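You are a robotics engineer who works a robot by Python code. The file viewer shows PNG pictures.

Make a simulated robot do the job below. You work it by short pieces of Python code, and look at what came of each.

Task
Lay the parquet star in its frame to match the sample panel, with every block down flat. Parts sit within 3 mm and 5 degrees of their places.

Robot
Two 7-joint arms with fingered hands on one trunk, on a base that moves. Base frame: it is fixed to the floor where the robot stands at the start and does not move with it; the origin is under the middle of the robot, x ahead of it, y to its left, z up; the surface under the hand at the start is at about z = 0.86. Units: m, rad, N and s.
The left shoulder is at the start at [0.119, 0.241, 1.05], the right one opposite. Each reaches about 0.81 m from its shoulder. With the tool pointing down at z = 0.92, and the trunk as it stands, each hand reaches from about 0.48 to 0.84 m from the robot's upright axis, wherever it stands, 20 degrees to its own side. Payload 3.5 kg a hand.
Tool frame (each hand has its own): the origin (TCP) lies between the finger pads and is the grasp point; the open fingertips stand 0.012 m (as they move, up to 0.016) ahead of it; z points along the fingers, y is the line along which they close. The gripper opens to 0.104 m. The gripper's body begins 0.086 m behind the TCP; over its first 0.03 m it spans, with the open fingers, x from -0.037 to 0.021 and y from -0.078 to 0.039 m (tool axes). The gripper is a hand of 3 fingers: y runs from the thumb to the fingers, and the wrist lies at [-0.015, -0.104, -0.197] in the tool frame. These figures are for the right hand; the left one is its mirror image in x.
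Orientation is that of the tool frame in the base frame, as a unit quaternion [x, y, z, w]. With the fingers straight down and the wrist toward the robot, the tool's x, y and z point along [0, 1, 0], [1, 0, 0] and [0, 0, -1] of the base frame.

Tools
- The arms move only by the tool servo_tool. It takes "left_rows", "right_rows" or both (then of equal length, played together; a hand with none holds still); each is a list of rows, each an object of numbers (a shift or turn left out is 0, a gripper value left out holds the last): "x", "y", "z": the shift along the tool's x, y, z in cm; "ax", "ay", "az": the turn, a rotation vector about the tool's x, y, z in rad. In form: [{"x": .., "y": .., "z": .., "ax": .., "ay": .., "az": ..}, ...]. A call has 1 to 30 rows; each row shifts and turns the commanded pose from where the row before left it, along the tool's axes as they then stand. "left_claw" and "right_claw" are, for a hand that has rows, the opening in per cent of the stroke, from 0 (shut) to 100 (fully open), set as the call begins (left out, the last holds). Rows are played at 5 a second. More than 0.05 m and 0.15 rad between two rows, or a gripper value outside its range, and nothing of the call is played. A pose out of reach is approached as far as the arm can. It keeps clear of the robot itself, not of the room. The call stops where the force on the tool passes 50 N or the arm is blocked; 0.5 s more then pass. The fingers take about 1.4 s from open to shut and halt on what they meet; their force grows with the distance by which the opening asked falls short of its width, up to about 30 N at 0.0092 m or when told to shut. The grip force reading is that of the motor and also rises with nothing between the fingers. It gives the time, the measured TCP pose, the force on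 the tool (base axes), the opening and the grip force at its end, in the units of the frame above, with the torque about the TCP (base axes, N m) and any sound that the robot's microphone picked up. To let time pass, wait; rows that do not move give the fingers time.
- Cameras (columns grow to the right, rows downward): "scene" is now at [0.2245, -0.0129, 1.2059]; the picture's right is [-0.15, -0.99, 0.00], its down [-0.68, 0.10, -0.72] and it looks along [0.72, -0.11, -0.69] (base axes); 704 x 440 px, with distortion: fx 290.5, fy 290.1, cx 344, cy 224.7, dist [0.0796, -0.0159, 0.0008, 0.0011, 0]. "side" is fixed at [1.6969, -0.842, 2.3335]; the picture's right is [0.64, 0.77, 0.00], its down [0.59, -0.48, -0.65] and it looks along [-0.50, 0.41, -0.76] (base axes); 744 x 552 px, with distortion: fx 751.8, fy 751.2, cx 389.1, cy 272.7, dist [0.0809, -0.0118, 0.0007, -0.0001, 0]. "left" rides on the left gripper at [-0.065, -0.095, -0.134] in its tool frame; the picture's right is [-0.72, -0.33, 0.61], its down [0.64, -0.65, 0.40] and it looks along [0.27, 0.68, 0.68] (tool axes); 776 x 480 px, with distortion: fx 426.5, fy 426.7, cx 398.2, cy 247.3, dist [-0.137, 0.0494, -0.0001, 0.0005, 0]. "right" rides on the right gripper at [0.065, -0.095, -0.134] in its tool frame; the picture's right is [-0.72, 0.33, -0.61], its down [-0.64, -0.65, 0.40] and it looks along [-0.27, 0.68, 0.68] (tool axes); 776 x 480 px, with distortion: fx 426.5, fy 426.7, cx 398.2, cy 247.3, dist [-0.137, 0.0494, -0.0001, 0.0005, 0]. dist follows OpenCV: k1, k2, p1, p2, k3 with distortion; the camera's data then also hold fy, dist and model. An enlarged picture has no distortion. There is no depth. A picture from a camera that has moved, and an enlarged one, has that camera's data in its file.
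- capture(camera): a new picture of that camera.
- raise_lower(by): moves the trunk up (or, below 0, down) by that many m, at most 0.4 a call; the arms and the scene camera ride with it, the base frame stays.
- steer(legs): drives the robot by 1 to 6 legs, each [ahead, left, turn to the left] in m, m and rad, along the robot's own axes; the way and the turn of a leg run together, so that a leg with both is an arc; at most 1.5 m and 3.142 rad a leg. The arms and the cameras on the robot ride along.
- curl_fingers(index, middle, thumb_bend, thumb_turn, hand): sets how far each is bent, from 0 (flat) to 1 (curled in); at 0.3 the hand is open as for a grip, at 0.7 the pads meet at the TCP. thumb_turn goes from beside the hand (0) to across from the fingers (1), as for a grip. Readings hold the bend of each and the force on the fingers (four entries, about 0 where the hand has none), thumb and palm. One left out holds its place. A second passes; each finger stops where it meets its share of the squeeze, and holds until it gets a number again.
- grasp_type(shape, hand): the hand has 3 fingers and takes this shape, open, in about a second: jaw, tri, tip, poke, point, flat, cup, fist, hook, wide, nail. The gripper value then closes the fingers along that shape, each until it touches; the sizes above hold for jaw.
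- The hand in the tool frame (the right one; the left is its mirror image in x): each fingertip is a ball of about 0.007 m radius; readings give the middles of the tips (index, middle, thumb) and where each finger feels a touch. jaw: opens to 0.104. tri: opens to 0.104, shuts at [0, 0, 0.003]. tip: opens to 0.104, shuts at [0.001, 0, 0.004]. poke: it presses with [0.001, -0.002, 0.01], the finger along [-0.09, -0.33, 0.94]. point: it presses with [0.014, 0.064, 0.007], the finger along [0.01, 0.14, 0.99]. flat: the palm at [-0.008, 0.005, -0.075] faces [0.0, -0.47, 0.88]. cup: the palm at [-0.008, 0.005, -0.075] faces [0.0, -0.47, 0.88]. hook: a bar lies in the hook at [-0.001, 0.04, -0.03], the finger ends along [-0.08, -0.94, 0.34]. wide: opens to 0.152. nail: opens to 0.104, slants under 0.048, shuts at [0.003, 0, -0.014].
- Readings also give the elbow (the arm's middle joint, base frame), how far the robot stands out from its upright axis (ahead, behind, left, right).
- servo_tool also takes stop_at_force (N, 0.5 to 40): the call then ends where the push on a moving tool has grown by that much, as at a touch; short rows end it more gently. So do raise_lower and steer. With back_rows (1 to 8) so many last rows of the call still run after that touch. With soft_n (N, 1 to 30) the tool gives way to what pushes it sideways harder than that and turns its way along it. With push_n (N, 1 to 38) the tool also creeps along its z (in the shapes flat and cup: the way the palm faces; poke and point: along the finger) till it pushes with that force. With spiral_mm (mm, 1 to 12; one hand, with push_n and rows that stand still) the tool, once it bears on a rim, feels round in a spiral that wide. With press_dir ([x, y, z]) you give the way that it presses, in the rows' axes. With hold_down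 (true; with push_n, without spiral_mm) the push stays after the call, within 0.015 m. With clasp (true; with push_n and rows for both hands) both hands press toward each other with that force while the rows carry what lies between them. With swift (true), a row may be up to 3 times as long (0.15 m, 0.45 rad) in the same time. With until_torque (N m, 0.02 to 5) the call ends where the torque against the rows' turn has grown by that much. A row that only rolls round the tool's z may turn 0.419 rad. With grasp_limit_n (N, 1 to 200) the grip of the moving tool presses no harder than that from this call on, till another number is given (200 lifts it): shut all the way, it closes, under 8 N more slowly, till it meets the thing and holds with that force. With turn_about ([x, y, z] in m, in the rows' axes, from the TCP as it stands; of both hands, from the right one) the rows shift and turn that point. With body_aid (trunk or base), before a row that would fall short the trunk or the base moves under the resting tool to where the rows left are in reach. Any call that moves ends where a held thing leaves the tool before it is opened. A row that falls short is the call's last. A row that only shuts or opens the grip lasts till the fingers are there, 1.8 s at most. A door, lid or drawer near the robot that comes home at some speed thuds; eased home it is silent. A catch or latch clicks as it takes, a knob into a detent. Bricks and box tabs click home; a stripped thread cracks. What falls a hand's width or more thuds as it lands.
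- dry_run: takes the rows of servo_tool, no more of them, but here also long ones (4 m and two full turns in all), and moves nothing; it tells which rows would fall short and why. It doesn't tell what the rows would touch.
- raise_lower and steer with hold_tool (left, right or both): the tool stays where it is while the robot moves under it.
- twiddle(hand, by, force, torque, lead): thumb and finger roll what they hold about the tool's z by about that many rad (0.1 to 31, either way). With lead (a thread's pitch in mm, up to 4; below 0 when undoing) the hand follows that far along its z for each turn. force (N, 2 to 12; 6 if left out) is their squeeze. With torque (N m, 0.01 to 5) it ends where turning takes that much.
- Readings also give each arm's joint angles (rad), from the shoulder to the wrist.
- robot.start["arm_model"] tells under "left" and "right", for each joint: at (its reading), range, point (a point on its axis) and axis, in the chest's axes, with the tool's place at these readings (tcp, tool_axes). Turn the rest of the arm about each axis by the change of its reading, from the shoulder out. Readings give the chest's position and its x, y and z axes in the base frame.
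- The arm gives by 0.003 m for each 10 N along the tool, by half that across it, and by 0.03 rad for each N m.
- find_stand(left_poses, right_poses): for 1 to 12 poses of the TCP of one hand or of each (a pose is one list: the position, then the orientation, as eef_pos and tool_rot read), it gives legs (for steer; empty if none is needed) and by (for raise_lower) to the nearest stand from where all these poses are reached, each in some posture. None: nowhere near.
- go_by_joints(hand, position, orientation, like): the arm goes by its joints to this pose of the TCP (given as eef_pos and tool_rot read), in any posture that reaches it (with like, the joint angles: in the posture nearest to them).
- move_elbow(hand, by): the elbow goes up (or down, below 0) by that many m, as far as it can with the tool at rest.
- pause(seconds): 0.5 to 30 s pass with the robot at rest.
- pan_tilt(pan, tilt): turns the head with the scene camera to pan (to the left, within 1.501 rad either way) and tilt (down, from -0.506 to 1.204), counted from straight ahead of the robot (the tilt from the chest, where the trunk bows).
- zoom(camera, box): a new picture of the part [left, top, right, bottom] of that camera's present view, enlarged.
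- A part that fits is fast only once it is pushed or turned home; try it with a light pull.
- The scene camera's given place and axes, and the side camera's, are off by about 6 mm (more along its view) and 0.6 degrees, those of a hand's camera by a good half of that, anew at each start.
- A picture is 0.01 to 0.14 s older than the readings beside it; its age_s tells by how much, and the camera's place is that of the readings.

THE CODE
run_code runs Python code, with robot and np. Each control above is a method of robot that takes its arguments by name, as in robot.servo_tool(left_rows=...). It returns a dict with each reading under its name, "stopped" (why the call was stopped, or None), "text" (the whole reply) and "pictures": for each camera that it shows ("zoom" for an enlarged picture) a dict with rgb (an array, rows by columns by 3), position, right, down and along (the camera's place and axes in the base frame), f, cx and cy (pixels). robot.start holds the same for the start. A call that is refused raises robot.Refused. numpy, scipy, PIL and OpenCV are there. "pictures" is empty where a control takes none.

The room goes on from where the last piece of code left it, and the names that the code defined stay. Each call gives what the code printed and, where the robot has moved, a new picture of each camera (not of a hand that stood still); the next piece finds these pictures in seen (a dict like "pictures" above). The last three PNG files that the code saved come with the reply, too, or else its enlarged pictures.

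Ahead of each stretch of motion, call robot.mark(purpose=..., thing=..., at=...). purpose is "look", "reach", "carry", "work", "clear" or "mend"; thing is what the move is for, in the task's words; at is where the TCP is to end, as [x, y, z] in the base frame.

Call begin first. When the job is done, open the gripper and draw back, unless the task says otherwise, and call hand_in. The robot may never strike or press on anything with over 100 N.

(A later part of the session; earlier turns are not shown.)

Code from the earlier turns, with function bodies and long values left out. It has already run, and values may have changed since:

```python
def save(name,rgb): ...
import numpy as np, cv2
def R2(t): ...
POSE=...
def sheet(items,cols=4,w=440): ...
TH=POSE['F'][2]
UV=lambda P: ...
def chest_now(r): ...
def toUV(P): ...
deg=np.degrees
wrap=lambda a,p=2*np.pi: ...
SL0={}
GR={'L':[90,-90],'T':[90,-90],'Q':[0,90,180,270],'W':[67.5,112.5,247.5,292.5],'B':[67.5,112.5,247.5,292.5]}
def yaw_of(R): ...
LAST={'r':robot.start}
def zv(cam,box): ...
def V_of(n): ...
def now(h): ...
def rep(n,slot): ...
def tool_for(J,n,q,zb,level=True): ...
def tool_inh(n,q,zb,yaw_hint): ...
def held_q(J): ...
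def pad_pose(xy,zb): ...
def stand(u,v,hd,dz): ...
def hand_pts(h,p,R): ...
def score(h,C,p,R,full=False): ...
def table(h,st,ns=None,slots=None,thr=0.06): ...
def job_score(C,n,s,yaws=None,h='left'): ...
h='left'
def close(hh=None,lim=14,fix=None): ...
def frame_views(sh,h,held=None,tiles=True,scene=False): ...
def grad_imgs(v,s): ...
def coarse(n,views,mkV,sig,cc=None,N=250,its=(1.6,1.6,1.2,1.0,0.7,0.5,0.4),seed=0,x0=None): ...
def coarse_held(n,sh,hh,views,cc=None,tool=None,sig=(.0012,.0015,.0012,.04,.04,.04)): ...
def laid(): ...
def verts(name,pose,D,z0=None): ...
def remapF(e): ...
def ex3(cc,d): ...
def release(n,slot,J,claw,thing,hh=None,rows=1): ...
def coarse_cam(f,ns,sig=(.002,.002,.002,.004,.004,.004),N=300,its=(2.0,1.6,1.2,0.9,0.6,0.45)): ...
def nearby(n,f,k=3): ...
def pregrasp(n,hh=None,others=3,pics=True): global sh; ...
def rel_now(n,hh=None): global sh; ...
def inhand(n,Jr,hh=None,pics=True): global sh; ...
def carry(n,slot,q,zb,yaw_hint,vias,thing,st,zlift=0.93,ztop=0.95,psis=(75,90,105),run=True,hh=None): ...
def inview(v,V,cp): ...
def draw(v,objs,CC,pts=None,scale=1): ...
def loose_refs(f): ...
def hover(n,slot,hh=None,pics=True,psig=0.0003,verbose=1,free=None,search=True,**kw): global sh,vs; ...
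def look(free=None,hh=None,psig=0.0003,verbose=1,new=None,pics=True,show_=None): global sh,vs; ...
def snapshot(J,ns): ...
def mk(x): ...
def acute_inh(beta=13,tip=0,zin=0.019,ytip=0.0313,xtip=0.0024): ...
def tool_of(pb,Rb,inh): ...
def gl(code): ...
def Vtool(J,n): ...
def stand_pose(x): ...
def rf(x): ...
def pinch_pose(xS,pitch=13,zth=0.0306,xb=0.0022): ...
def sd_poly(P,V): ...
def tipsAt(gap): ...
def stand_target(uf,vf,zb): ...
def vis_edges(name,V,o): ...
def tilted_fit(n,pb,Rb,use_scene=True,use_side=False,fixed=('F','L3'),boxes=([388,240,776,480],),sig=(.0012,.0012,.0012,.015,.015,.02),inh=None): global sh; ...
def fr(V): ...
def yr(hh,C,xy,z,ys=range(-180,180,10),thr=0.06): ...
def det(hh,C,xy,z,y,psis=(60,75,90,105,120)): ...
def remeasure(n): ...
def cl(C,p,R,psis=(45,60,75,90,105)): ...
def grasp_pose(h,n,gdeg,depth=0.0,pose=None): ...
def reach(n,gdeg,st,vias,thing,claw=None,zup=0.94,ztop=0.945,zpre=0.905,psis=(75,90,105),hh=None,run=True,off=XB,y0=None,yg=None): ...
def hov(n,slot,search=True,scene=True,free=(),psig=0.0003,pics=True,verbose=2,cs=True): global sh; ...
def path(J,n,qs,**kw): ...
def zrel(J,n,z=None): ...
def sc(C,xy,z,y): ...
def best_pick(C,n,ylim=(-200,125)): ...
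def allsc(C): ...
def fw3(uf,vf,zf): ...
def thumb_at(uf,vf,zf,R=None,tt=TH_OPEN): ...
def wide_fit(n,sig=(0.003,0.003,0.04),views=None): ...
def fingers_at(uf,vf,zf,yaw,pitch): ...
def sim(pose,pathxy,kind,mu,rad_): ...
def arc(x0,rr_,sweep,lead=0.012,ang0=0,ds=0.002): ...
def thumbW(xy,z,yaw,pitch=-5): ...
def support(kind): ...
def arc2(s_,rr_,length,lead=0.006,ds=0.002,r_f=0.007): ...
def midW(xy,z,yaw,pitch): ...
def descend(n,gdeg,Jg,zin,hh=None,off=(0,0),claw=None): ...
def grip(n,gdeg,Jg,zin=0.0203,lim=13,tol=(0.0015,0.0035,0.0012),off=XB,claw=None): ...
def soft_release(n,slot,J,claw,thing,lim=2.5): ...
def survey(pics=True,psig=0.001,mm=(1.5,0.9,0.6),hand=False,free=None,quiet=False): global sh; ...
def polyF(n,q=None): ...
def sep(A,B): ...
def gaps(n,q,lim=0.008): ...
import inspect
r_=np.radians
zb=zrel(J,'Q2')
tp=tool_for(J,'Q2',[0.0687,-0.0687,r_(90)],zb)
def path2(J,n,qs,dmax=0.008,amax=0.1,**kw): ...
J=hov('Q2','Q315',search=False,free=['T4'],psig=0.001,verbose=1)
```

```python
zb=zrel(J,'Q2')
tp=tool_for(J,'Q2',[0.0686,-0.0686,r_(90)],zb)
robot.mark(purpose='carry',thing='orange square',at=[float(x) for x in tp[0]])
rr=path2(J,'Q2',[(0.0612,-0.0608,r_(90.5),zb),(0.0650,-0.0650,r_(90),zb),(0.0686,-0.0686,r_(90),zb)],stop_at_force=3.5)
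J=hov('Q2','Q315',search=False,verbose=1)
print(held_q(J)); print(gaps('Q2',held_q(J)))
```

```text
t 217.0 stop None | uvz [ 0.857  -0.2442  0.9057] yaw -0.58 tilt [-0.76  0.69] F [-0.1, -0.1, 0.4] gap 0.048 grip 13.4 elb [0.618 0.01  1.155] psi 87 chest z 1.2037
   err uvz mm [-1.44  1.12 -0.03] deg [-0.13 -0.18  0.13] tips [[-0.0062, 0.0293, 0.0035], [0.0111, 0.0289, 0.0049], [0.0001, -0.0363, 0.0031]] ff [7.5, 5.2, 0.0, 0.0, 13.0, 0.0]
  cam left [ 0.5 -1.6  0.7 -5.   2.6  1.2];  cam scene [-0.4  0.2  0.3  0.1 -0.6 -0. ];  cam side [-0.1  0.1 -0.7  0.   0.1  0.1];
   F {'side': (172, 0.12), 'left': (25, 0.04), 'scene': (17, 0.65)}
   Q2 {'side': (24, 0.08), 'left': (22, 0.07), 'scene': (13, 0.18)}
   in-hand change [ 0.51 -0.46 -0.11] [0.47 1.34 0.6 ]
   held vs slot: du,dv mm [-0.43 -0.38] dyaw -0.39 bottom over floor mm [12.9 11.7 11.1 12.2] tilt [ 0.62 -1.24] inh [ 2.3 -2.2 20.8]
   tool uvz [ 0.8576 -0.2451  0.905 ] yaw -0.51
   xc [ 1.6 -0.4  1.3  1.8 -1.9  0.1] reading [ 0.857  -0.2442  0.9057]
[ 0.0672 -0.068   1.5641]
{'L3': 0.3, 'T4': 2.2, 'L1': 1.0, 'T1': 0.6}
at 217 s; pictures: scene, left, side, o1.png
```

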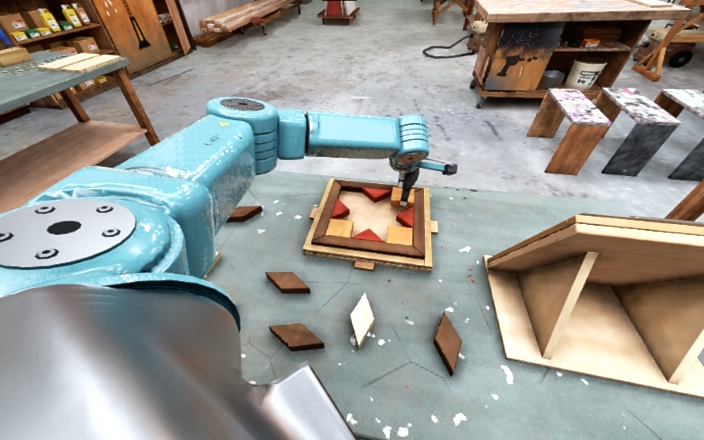

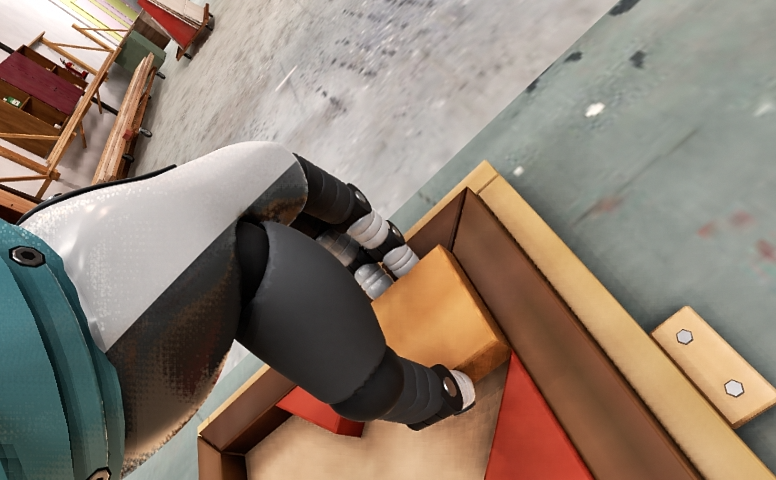

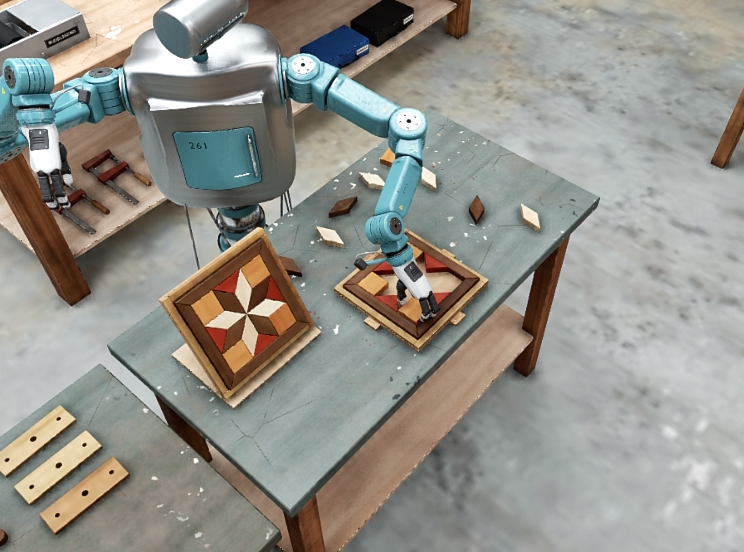

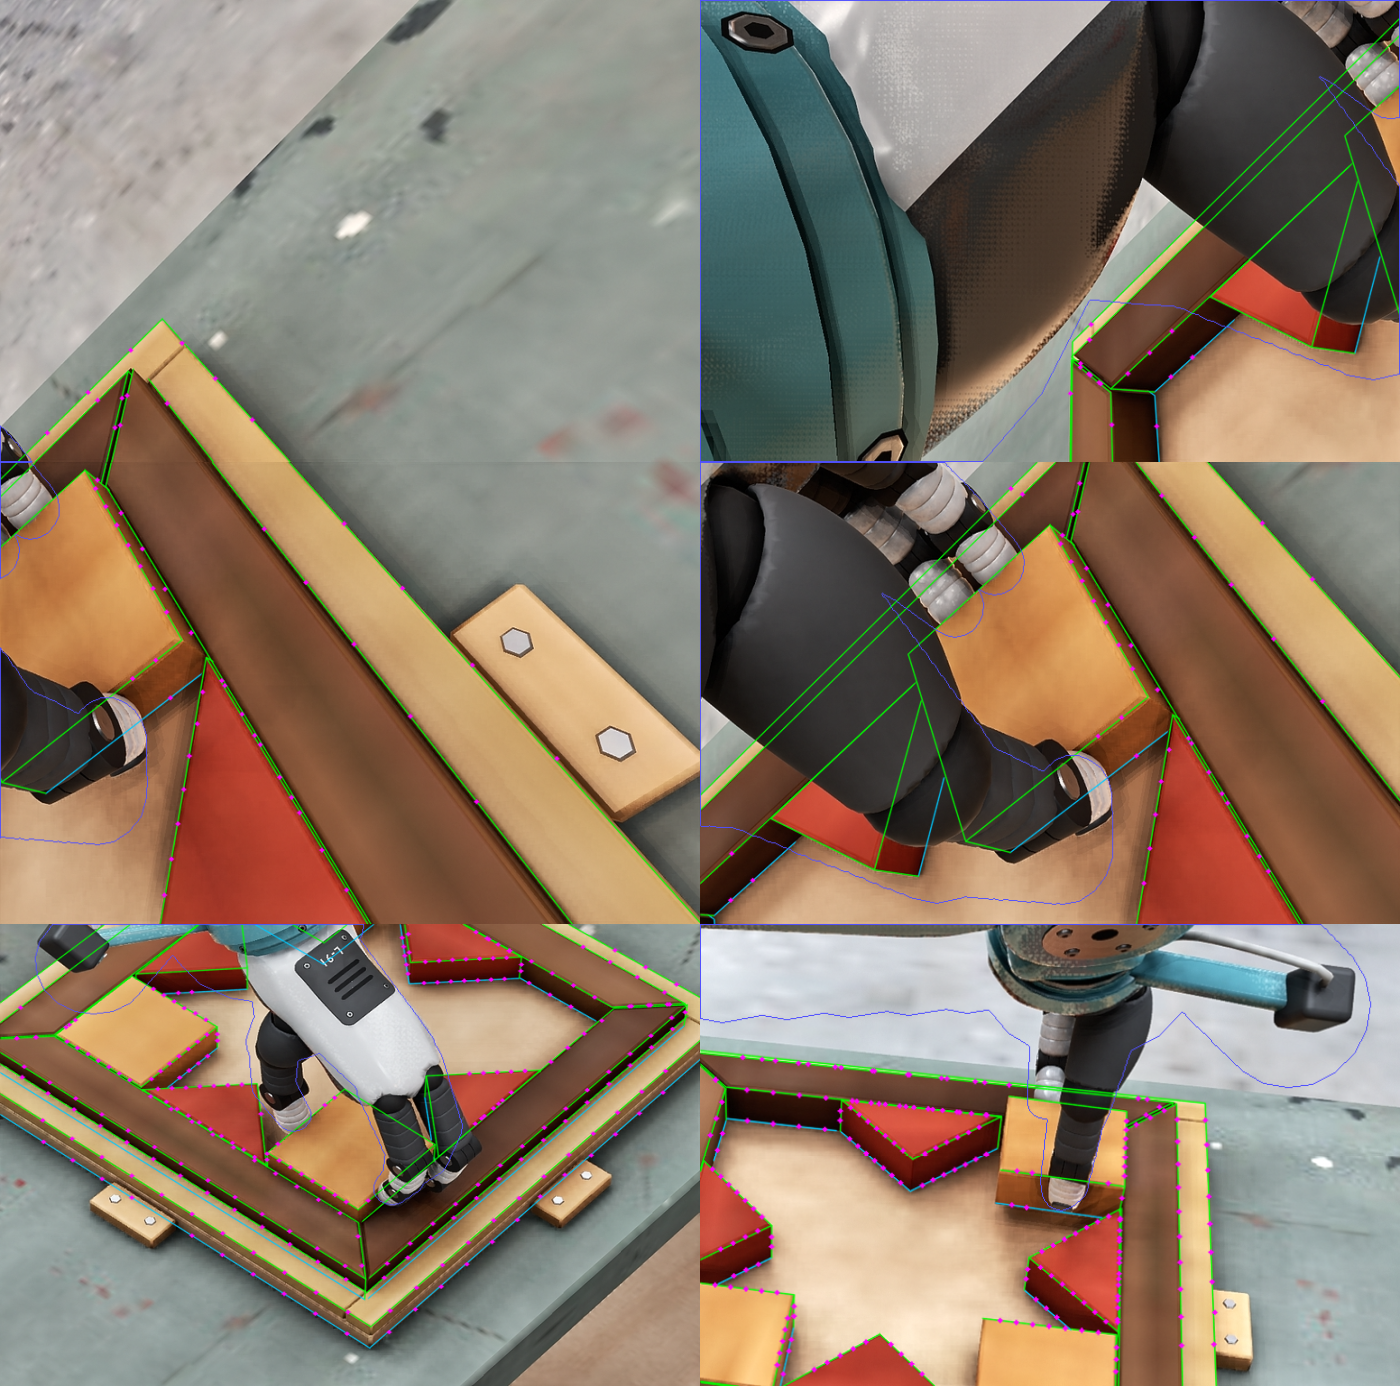

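```python
rr=release('Q2','Q315',J,64,'orange square')
wide_fit('Q2',(0.002,0.002,0.03))
Jl=look(new='Q2')
```

```text
released t 218.2 None gap 0.066 F [-0.4, 0.0, 0.3] ff [0.0, 0.0, 0.0, 0.1, 0.0, 0.1]
   wide fit [0.3 0.8] 0.5 score 48.5
  cam left [-0.6 -1.1 -0.1  1.9  2.4 -4.3];  cam side [-0.1  0.1 -0.2 -0.   0.1  0.2];
   F {'side': (97, 0.09), 'left': (33, 0.1)}
L4 Lnear du,dv [-0.38 -0.61] dyaw 0.06
T3 Tnear du,dv [-0.49  1.15] dyaw 0.68
L2 Lleft du,dv [-0.55  0.11] dyaw 0.03
L3 Lright du,dv [-0.2   0.33] dyaw 0.35
T4 Tfar du,dv [0.64 0.09] dyaw 0.21
Q4 Q225 du,dv [-0.61  0.05] dyaw 0.28
Q3 Q135 du,dv [-0.6   0.18] dyaw 0.01
L1 Lfar du,dv [-0.03  1.44] dyaw 0.17
T2 Tleft du,dv [0.7  0.18] dyaw 0.26
T1 Tright du,dv [-0.04 -0.27] dyaw 0.16
Q2 Q315 du,dv [0.6  0.11] dyaw 0.41
at 218 s; pictures: scene, left, side, o1.png
```

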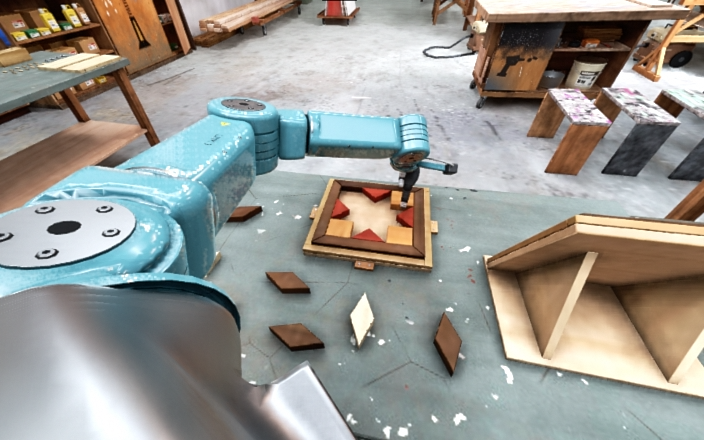

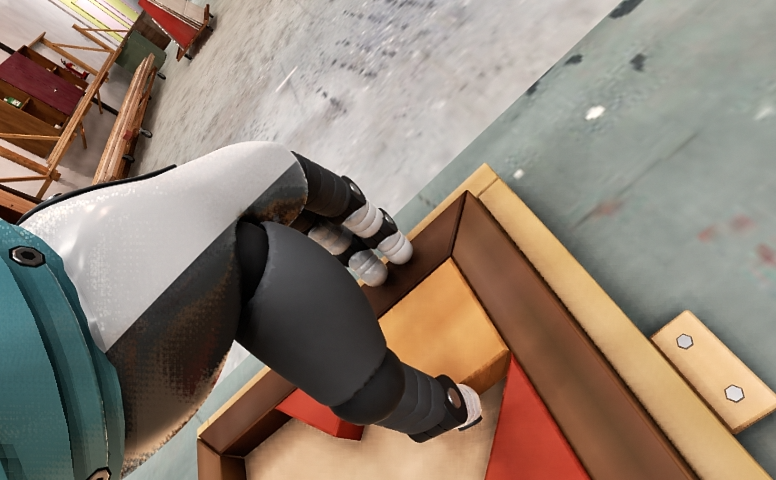

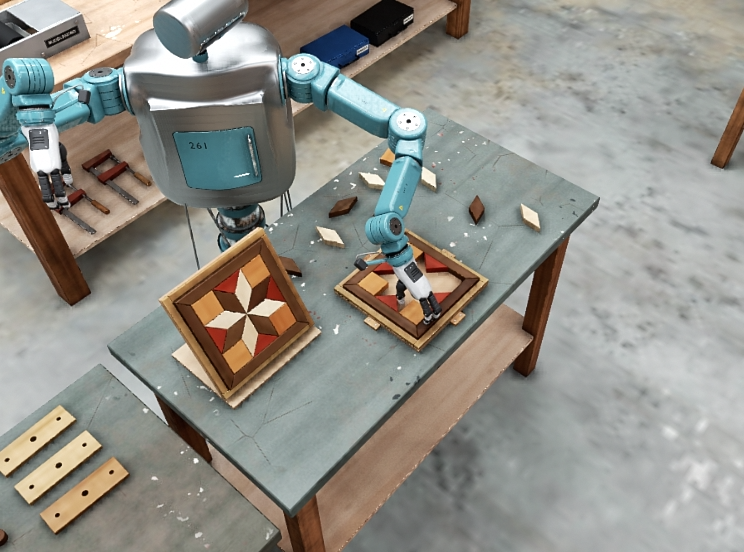

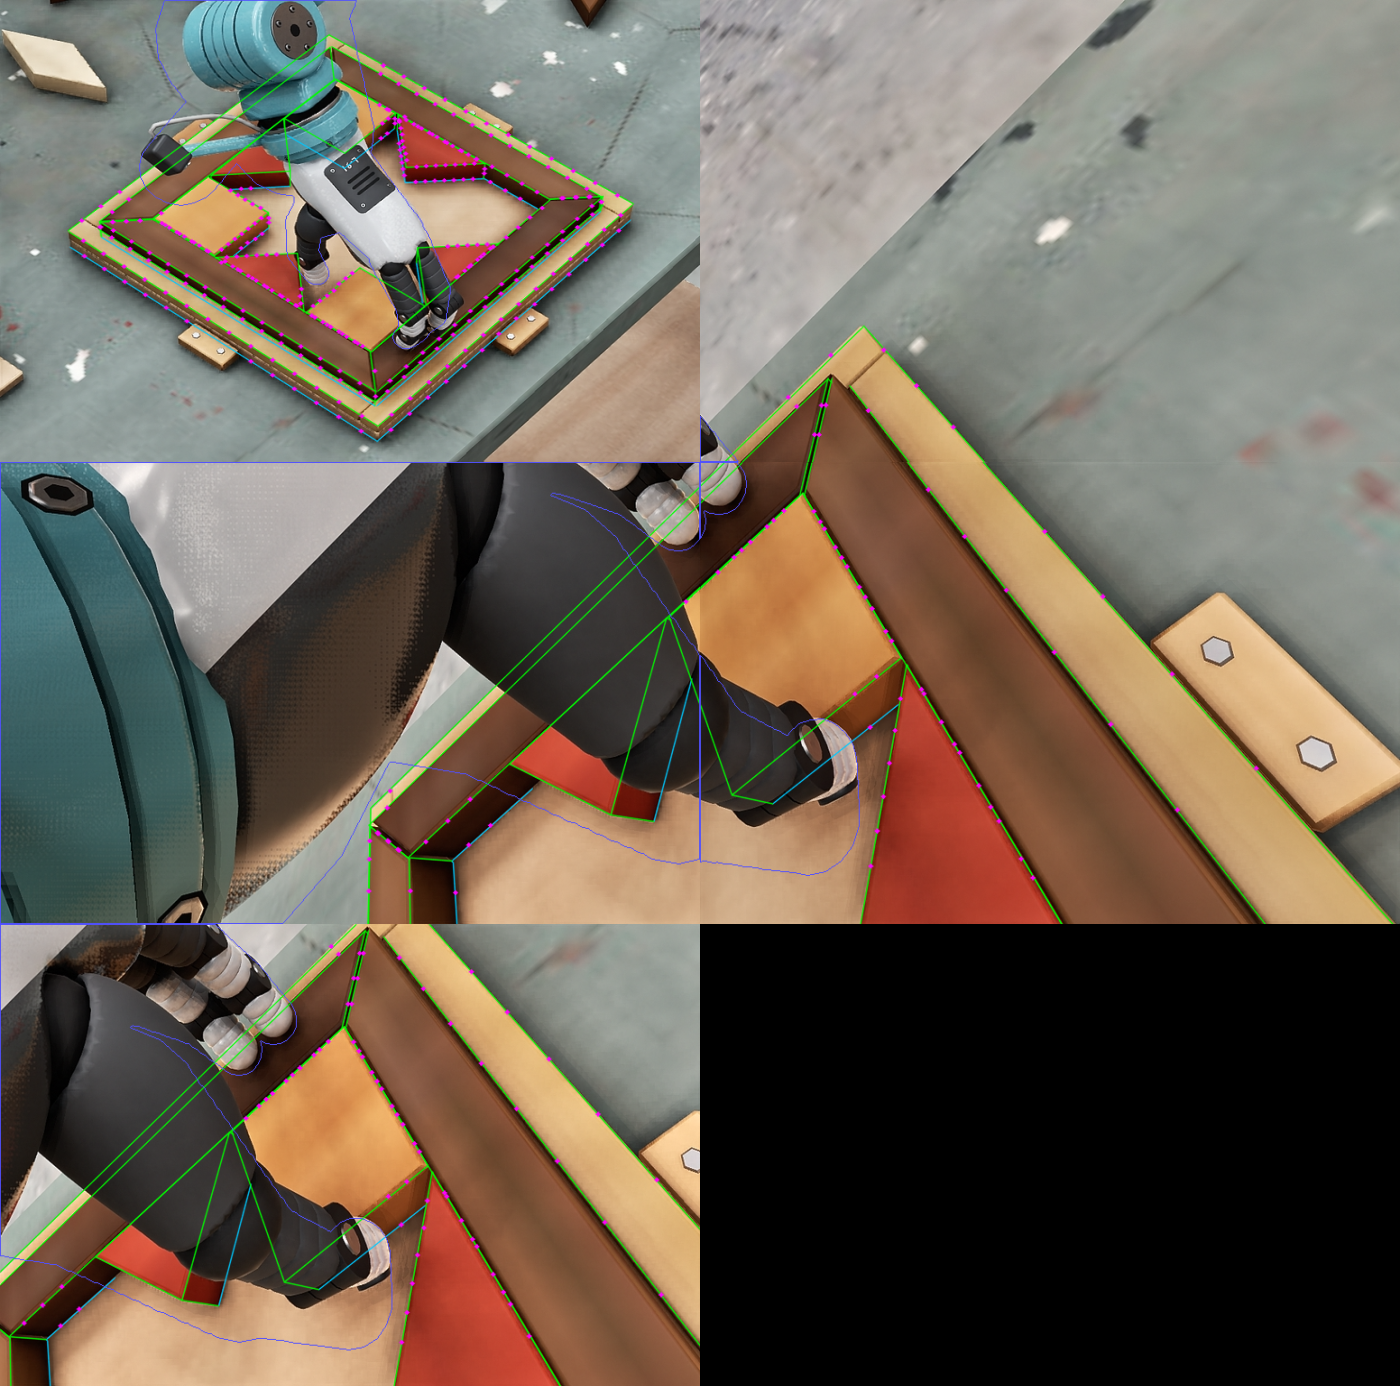

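```python
C=chest_now(LAST['r'])
for n in ['Q1','W1','W2','W3','W4','B1','B2','B3','B4']:
    v,r__,p0=remeasure(n)
    print(n,UV(POSE[n][:2]).round(4) if True else '', 'yaw',round(deg(wrap(POSE[n][2]-TH)),1),best_pick(C,n)[:4], 'refit', np.round(r__[0] if isinstance(r__,tuple) else r__,4) if not isinstance(r__,dict) else list(r__.keys()))
print(GR)
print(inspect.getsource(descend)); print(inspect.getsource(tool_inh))
```

```text
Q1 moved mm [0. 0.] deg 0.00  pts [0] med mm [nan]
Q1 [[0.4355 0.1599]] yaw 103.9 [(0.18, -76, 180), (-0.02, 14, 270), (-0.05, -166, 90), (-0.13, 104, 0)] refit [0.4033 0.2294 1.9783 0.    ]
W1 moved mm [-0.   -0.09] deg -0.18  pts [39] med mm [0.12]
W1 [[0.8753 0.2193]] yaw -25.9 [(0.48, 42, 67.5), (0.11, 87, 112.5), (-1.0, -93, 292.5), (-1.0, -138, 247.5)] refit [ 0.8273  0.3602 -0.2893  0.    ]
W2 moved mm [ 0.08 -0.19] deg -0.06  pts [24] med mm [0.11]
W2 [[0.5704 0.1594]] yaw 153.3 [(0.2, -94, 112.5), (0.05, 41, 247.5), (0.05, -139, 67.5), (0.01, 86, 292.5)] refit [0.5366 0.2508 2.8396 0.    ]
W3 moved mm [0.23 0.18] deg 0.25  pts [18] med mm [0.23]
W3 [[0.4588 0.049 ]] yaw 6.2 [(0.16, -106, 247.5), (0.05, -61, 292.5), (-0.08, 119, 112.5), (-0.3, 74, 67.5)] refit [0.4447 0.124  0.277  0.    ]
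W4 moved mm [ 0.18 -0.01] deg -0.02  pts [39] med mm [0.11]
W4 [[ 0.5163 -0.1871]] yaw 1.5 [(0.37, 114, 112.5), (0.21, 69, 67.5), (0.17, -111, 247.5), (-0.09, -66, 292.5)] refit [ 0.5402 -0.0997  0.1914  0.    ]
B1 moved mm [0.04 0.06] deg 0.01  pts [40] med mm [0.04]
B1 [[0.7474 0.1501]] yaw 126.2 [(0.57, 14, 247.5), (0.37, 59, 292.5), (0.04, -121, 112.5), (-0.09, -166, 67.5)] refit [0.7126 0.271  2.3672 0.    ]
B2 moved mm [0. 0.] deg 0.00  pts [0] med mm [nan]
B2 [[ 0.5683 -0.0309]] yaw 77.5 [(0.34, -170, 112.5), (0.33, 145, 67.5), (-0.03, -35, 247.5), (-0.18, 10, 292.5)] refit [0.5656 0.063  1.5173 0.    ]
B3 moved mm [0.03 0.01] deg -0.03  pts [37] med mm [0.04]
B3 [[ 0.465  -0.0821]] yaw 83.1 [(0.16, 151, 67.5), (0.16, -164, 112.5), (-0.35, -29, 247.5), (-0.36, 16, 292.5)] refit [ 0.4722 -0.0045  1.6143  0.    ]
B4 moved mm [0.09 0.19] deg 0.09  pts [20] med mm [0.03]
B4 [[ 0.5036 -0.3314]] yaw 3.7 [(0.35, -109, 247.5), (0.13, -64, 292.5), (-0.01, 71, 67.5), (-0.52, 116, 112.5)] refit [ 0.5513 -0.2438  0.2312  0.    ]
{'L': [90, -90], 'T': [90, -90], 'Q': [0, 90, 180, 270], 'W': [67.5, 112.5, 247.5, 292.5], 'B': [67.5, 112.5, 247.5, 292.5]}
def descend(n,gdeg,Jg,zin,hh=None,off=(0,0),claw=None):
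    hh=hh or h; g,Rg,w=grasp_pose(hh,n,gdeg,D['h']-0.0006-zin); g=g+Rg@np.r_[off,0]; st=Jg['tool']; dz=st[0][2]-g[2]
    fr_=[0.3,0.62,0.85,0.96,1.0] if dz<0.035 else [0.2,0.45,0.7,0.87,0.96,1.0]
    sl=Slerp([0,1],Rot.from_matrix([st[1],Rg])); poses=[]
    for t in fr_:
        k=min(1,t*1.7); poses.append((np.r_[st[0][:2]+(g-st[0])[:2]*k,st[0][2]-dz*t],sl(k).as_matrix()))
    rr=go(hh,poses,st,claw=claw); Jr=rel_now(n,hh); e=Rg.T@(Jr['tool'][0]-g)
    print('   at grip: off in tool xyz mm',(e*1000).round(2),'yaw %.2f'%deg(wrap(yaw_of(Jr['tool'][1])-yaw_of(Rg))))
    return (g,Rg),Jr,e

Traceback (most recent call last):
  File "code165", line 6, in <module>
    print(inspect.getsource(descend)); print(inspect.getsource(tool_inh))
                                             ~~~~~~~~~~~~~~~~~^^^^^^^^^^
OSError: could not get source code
at 218 s; pictures: 1414_zoom.png, 1418_zoom.png, 1422_zoom.png
```

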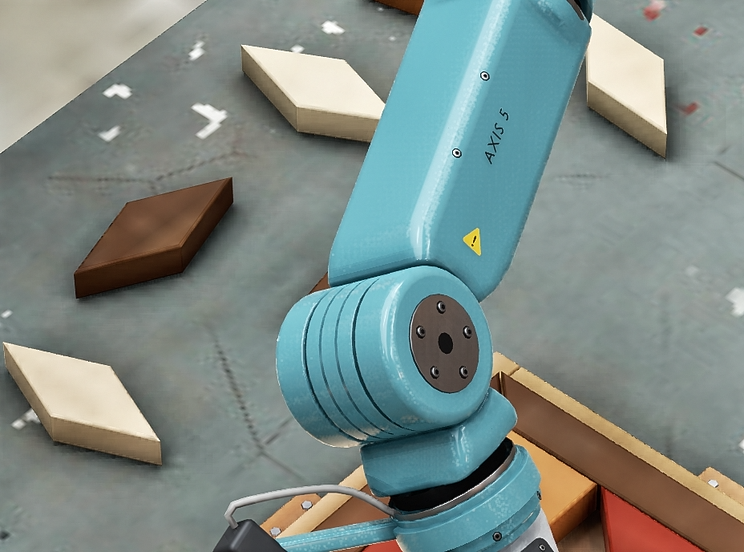

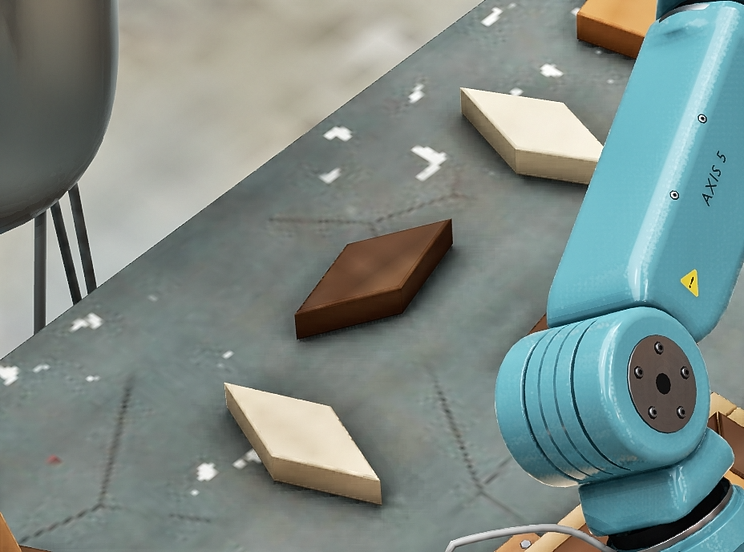

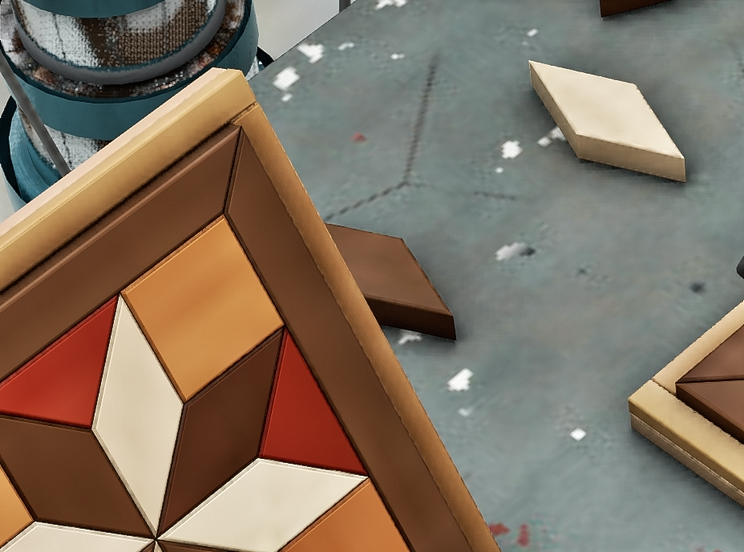

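```python
st=Jl['tool']
for vias in ([(0.68,-0.04,0.965,-25),(0.53,0.11,0.96,-60)],[(0.62,0.03,0.96,-45)]):
    reach('Q1',180,st,vias,'orange square',claw=67,run=False,psis=(60,75,90,105,120))
C=chest_now(LAST['r'])
for y in (-76,): det(h,C,POSE['Q1'][:2],0.882,y); det(h,C,POSE['Q1'][:2],0.945,y)
print(yr(h,C,fw3(0.06,0.06,0)[:2],0.905))
```

```text
20 rows; hand-sample 0.155; reach 0.269..0.477 margin [-1.81 -1.26 -0.21  0.03  0.13] arm clear [0.185 0.185 0.185 0.132 0.078]
   grip yaw -76.1
NOT RUN every row is in reach
left fingertips at the last pose, as now bent (base frame): [[0.414, 0.192, 0.878], [0.43, 0.199, 0.878], [0.387, 0.27, 0.879]]
20 rows; hand-sample 0.155; reach 0.280..0.477 margin [-1.77 -1.14 -0.2   0.04  0.15] arm clear [0.185 0.185 0.185 0.132 0.078]
   grip yaw -76.1
NOT RUN every row is in reach
left fingertips at the last pose, as now bent (base frame): [[0.414, 0.191, 0.878], [0.43, 0.198, 0.878], [0.387, 0.269, 0.88]]
yaw -76 d 0.348 mg [-0.49 -0.29 -0.09  0.12  0.18] q [-0.82  0.07  1.49  2.06  1.66 -1.83 -1.49] E [0.17 0.15 1.02] S [ 0.32 -0.04  1.2 ]
yaw -76 d 0.331 mg [-0.63 -0.41 -0.19  0.03  0.13] q [-0.9   0.12  1.63  2.13  1.84 -1.87 -1.34] E [0.18 0.17 1.05] S [ 0.32 -0.04  1.2 ]
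[(-100, 100)]
at 218 s; pictures: scene, side
```

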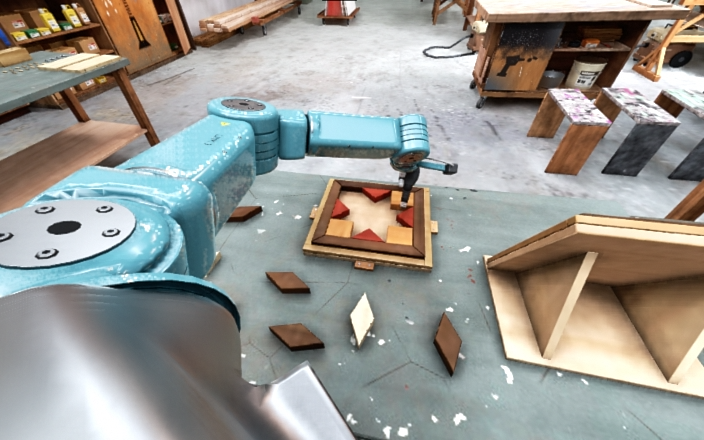

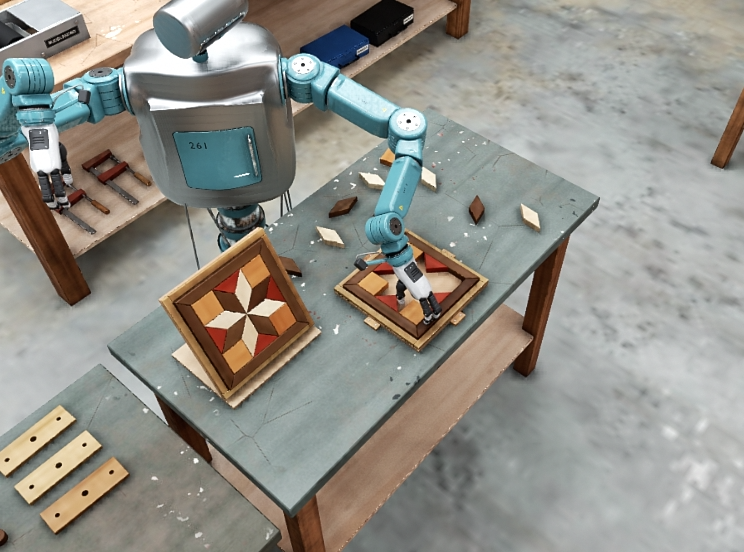

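```python
for dz in (0.148,0.18,0.21,0.24,0.27):
    C=stand(0.112,-0.1824,-41.8,dz)
    print('dz',dz)
    for n in ['Q1','W1','W2','W3','W4','B1','B2','B3','B4']:
        bp=best_pick(C,n)[:2]
        print('   ',n,bp,[round(float(sc(C,POSE[n][:2],0.945,b[1])),2) for b in bp])
    print('   Q45',yr(h,C,fw3(0.06,0.06,0)[:2],0.905),'far',yr(h,C,fw3(0.048,-0.02,0)[:2],0.905),'near',yr(h,C,fw3(-0.048,0.02,0)[:2],0.905))
print(SL0 if isinstance(SL0,dict) else None)
```

```text
dz 0.148
    Q1 [(0.18, -76, 180), (-0.02, 14, 270)] [0.14, -0.11]
    W1 [(0.46, 42, 67.5), (0.09, 87, 112.5)] [0.55, 0.17]
    W2 [(0.2, -94, 112.5), (0.06, 41, 247.5)] [0.12, -0.03]
    W3 [(0.16, -106, 247.5), (0.06, -61, 292.5)] [0.13, -0.03]
    W4 [(0.36, 114, 112.5), (0.21, 69, 67.5)] [0.29, 0.14]
    B1 [(0.56, 14, 247.5), (0.37, 59, 292.5)] [0.49, 0.26]
    B2 [(0.34, -170, 112.5), (0.32, 145, 67.5)] [0.22, 0.02]
    B3 [(0.17, -164, 112.5), (0.16, 151, 67.5)] [0.08, 0.08]
    B4 [(0.35, -109, 247.5), (0.13, -64, 292.5)] [0.28, 0.04]
   Q45 [(-100, 100)] far [(-100, 90)] near [(-180, 90), (140, 170)]
dz 0.18
    Q1 [(0.23, -76, 180), (0.01, 14, 270)] [0.18, -0.1]
    W1 [(0.35, 42, 67.5), (-1.0, 87, 112.5)] [0.47, 0.09]
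    W2 [(0.24, -94, 112.5), (0.13, 41, 247.5)] [0.17, 0.02]
    W3 [(0.22, -106, 247.5), (0.12, -61, 292.5)] [0.17, -0.0]
    W4 [(0.39, 114, 112.5), (0.27, -111, 247.5)] [0.31, 0.17]
    B1 [(0.59, 14, 247.5), (0.43, 59, 292.5)] [0.52, 0.31]
    B2 [(0.58, -170, 112.5), (0.36, 145, 67.5)] [0.31, 0.17]
    B3 [(0.27, 151, 67.5), (0.26, -164, 112.5)] [0.16, 0.16]
    B4 [(0.45, -109, 247.5), (0.23, -64, 292.5)] [0.36, 0.12]
   Q45 [(-90, 90)] far [(-90, 80)] near [(-180, 100), (150, 170)]
dz 0.21
    Q1 [(0.29, -76, 180), (0.03, 14, 270)] [0.23, -0.06]
    W1 [(0.24, 42, 67.5), (-1.0, 87, 112.5)] [0.38, -1.0]
    W2 [(0.29, -94, 112.5), (0.22, -139, 67.5)] [0.22, 0.05]
    W3 [(0.28, -106, 247.5), (0.19, -61, 292.5)] [0.22, 0.04]
    W4 [(0.41, 114, 112.5), (0.38, -111, 247.5)] [0.34, 0.25]
    B1 [(0.62, 14, 247.5), (0.52, 59, 292.5)] [0.55, 0.36]
    B2 [(0.61, -170, 112.5), (0.39, 145, 67.5)] [0.35, 0.32]
    B3 [(0.37, 151, 67.5), (0.36, -164, 112.5)] [0.25, 0.24]
    B4 [(0.56, -109, 247.5), (0.34, -64, 292.5)] [0.45, 0.21]
   Q45 [(-80, 80)] far [(-80, 70)] near [(-160, 110)]
dz 0.24
    Q1 [(0.35, -76, 180), (0.07, -166, 90)] [0.28, -0.07]
    W1 [(0.11, 42, 67.5), (-1.0, 87, 112.5)] [0.28, -1.0]
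    W2 [(0.34, -94, 112.5), (0.33, -139, 67.5)] [0.27, 0.11]
    W3 [(0.34, -106, 247.5), (0.27, -61, 292.5)] [0.27, 0.1]
    W4 [(0.49, -111, 247.5), (0.43, 114, 112.5)] [0.34, 0.36]
    B1 [(0.65, 14, 247.5), (0.64, 59, 292.5)] [0.58, 0.44]
    B2 [(0.64, -170, 112.5), (0.42, 145, 67.5)] [0.58, 0.35]
    B3 [(0.49, 151, 67.5), (0.47, -164, 112.5)] [0.34, 0.33]
    B4 [(0.68, -109, 247.5), (0.45, -64, 292.5)] [0.54, 0.31]
   Q45 [(-70, 70)] far [(-70, 60)] near [(-140, 120)]
dz 0.27
    Q1 [(0.36, -76, 180), (0.13, -166, 90)] [0.29, -0.01]
    W1 [(-1.0, 87, 112.5), (-1.0, 42, 67.5)] [-1.0, 0.17]
    W2 [(0.4, -94, 112.5), (0.39, -139, 67.5)] [0.32, 0.21]
    W3 [(0.4, -106, 247.5), (0.35, 119, 112.5)] [0.32, 0.17]
    W4 [(0.6, -111, 247.5), (0.41, 114, 112.5)] [0.44, 0.38]
    B1 [(0.8, 59, 292.5), (0.69, 14, 247.5)] [0.58, 0.62]
    B2 [(0.66, -170, 112.5), (0.4, 145, 67.5)] [0.6, 0.38]
    B3 [(0.6, 151, 67.5), (0.58, -164, 112.5)] [0.44, 0.42]
    B4 [(0.7, -109, 247.5), (0.57, -64, 292.5)] [0.64, 0.4]
   Q45 [(-60, 60)] far [(-60, 40)] near [(-120, 100)]
{'Lfar': array([0.1086, 0.    , 1.5708]), 'Tfar': array([0.0824, 0.    , 1.5708]), 'Q45': array([0.0676, 0.0676, 0.    ]), 'W67': array([0.0198, 0.0478, 1.1781]), 'B22': array([0.0478, 0.0198, 0.3927]), 'Lleft': array([0.    , 0.1086, 3.1416]), 'Tleft': array([0.    , 0.0824, 3.1416]), 'Q135': array([-0.0676,  0.0676,  0.    ]), 'W157': array([-0.0478,  0.0198,  2.7489]), 'B112': array([-0.0198,  0.0478,  1.9635]), 'Lnear': array([-0.1086,  0.    ,  4.7124]), 'Tnear': array([-0.0824,  0.    ,  4.7124]), 'Q225': array([-0.0676, -0.0676,  0.    ]), 'W247': array([-0.0198, -0.0478,  4.3197]), 'B202': array([-0.0478, -0.0198,  3.5343]), 'Lright': array([-0.    , -0.1086,  6.2832]), 'Tright': array([-0.    , -0.0824,  6.2832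]), 'Q315': array([ 0.0676, -0.0676,  0.    ]), 'W337': array([ 0.0478, -0.0198,  5.8905]), 'B292': array([ 0.0198, -0.0478,  5.1051])}
at 218 s; pictures: none, as the robot has not moved
```

```python
p_=Jl['tool'][0]
robot.mark(purpose='clear',thing='orange square',at=[float(p_[0]),float(p_[1]),float(p_[2]+0.05)])
rr=robot.raise_lower(by=0.05); LAST['r']=rr
print(rr['time'],rr['stopped'],rr['chest position'],rr['left_eef_pos'])
st=now(h); print(toUV(st[0])[0],deg(wrap(yaw_of(st[1])-TH)))
reach('Q1',180,st,[(0.64,0.02,0.965,-40)],'orange square',claw=67,run=False,psis=(60,75,90,105,120))
```

```text
219.5 None [0.168, -0.1774, 1.2548] [0.8892, -0.0996, 0.9545]
[ 0.8589 -0.2466  0.955 ] -0.5675085093147488
19 rows; hand-sample 0.172; reach 0.296..0.485 margin [-1.73 -0.69 -0.15  0.08  0.22] arm clear [0.201 0.201 0.201 0.16  0.11 ]
   grip yaw -76.1
NOT RUN every row is in reach
left fingertips at the last pose, as now bent (base frame): [[0.413, 0.192, 0.876], [0.429, 0.199, 0.876], [0.387, 0.269, 0.877]]
at 219 s; pictures: scene, right, left, side
```

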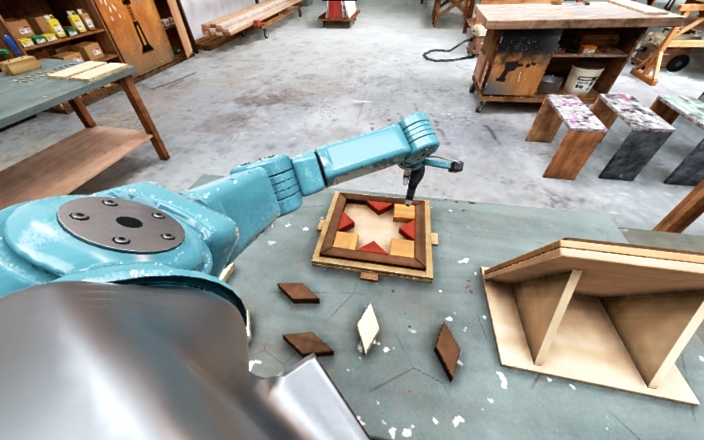

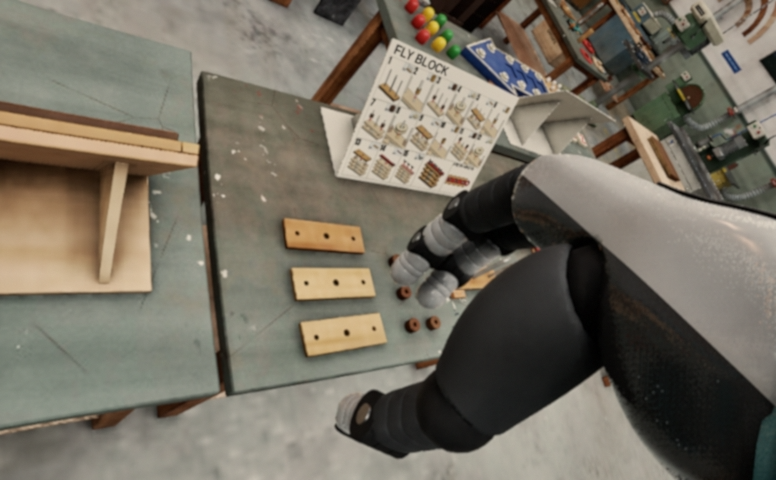

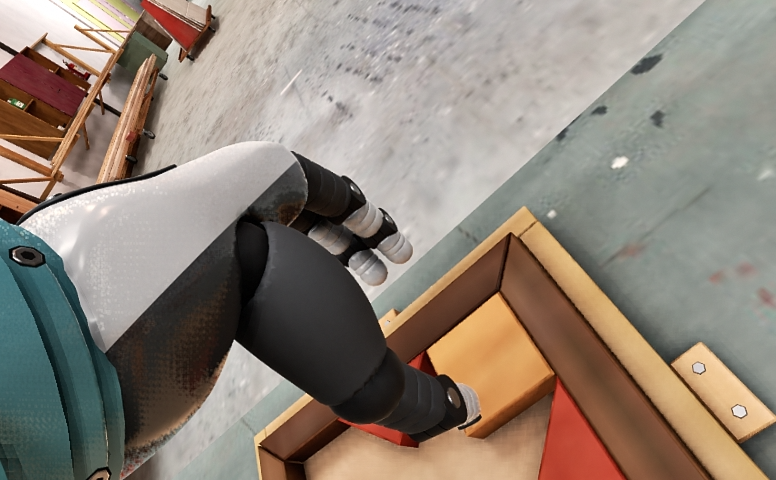

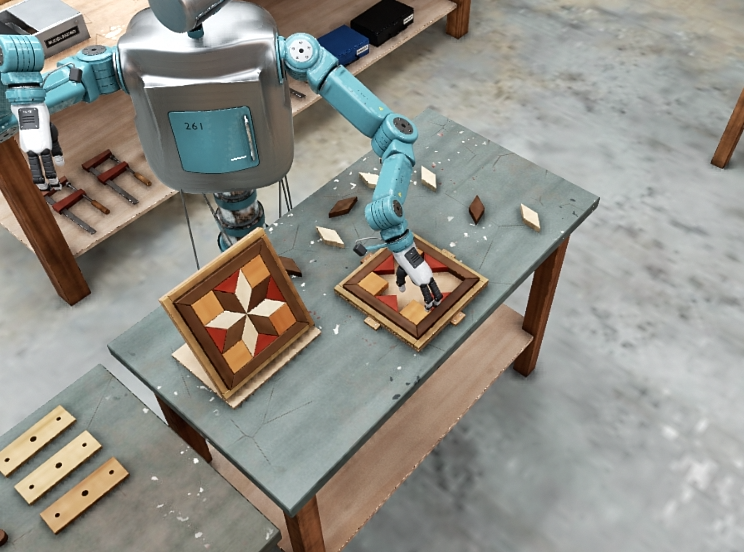

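```python
rr=reach('Q1',180,st,[(0.64,0.02,0.965,-40)],'orange square',claw=67,psis=(60,75,90,105,120))
Jg=pregrasp('Q1')
```

```text
19 rows; hand-sample 0.172; reach 0.296..0.485 margin [-1.73 -0.69 -0.15  0.08  0.22] arm clear [0.201 0.201 0.201 0.16  0.11 ]
   grip yaw -76.1
t 223.7 stop None | uvz [0.4334 0.162  0.9055] yaw -76.23 tilt [0.06 0.24] F [0.2, -0.6, -0.1] gap 0.0695 grip 0.1 elb [0.32  0.248 1.363] psi 23 chest z 1.2541
   err uvz mm [-0.69  3.47  0.48] deg [ 0.15 -0.2  -0.12] tips [[-0.0066, 0.0415, 0.0038], [0.0106, 0.042, 0.0045], [-0.0002, -0.0422, 0.003]] ff [0.1, 0.0, 0.0, 0.1, 0.1, 0.0]
  cam left [-2.3 -1.3 -0.7 -3.7  6.2 -0.1];
   W3 {'left': (26, 0.27)}
   B3 {'left': (40, 0.03)}
   W4 {'left': (74, 0.12)}
   Q1 {'left': (32, 0.03)}
   Q1 coarse [-1.2 -1.2  1.6 -3.3  3.7 -0.7] moved [-0.02  0.47] 0.03 tool [0.4336 0.1619 0.9071] cam [0.4334 0.162  0.9055] eef [0.4344 0.1617 0.9064]
at 224 s; pictures: scene, left, side, o1.png
```

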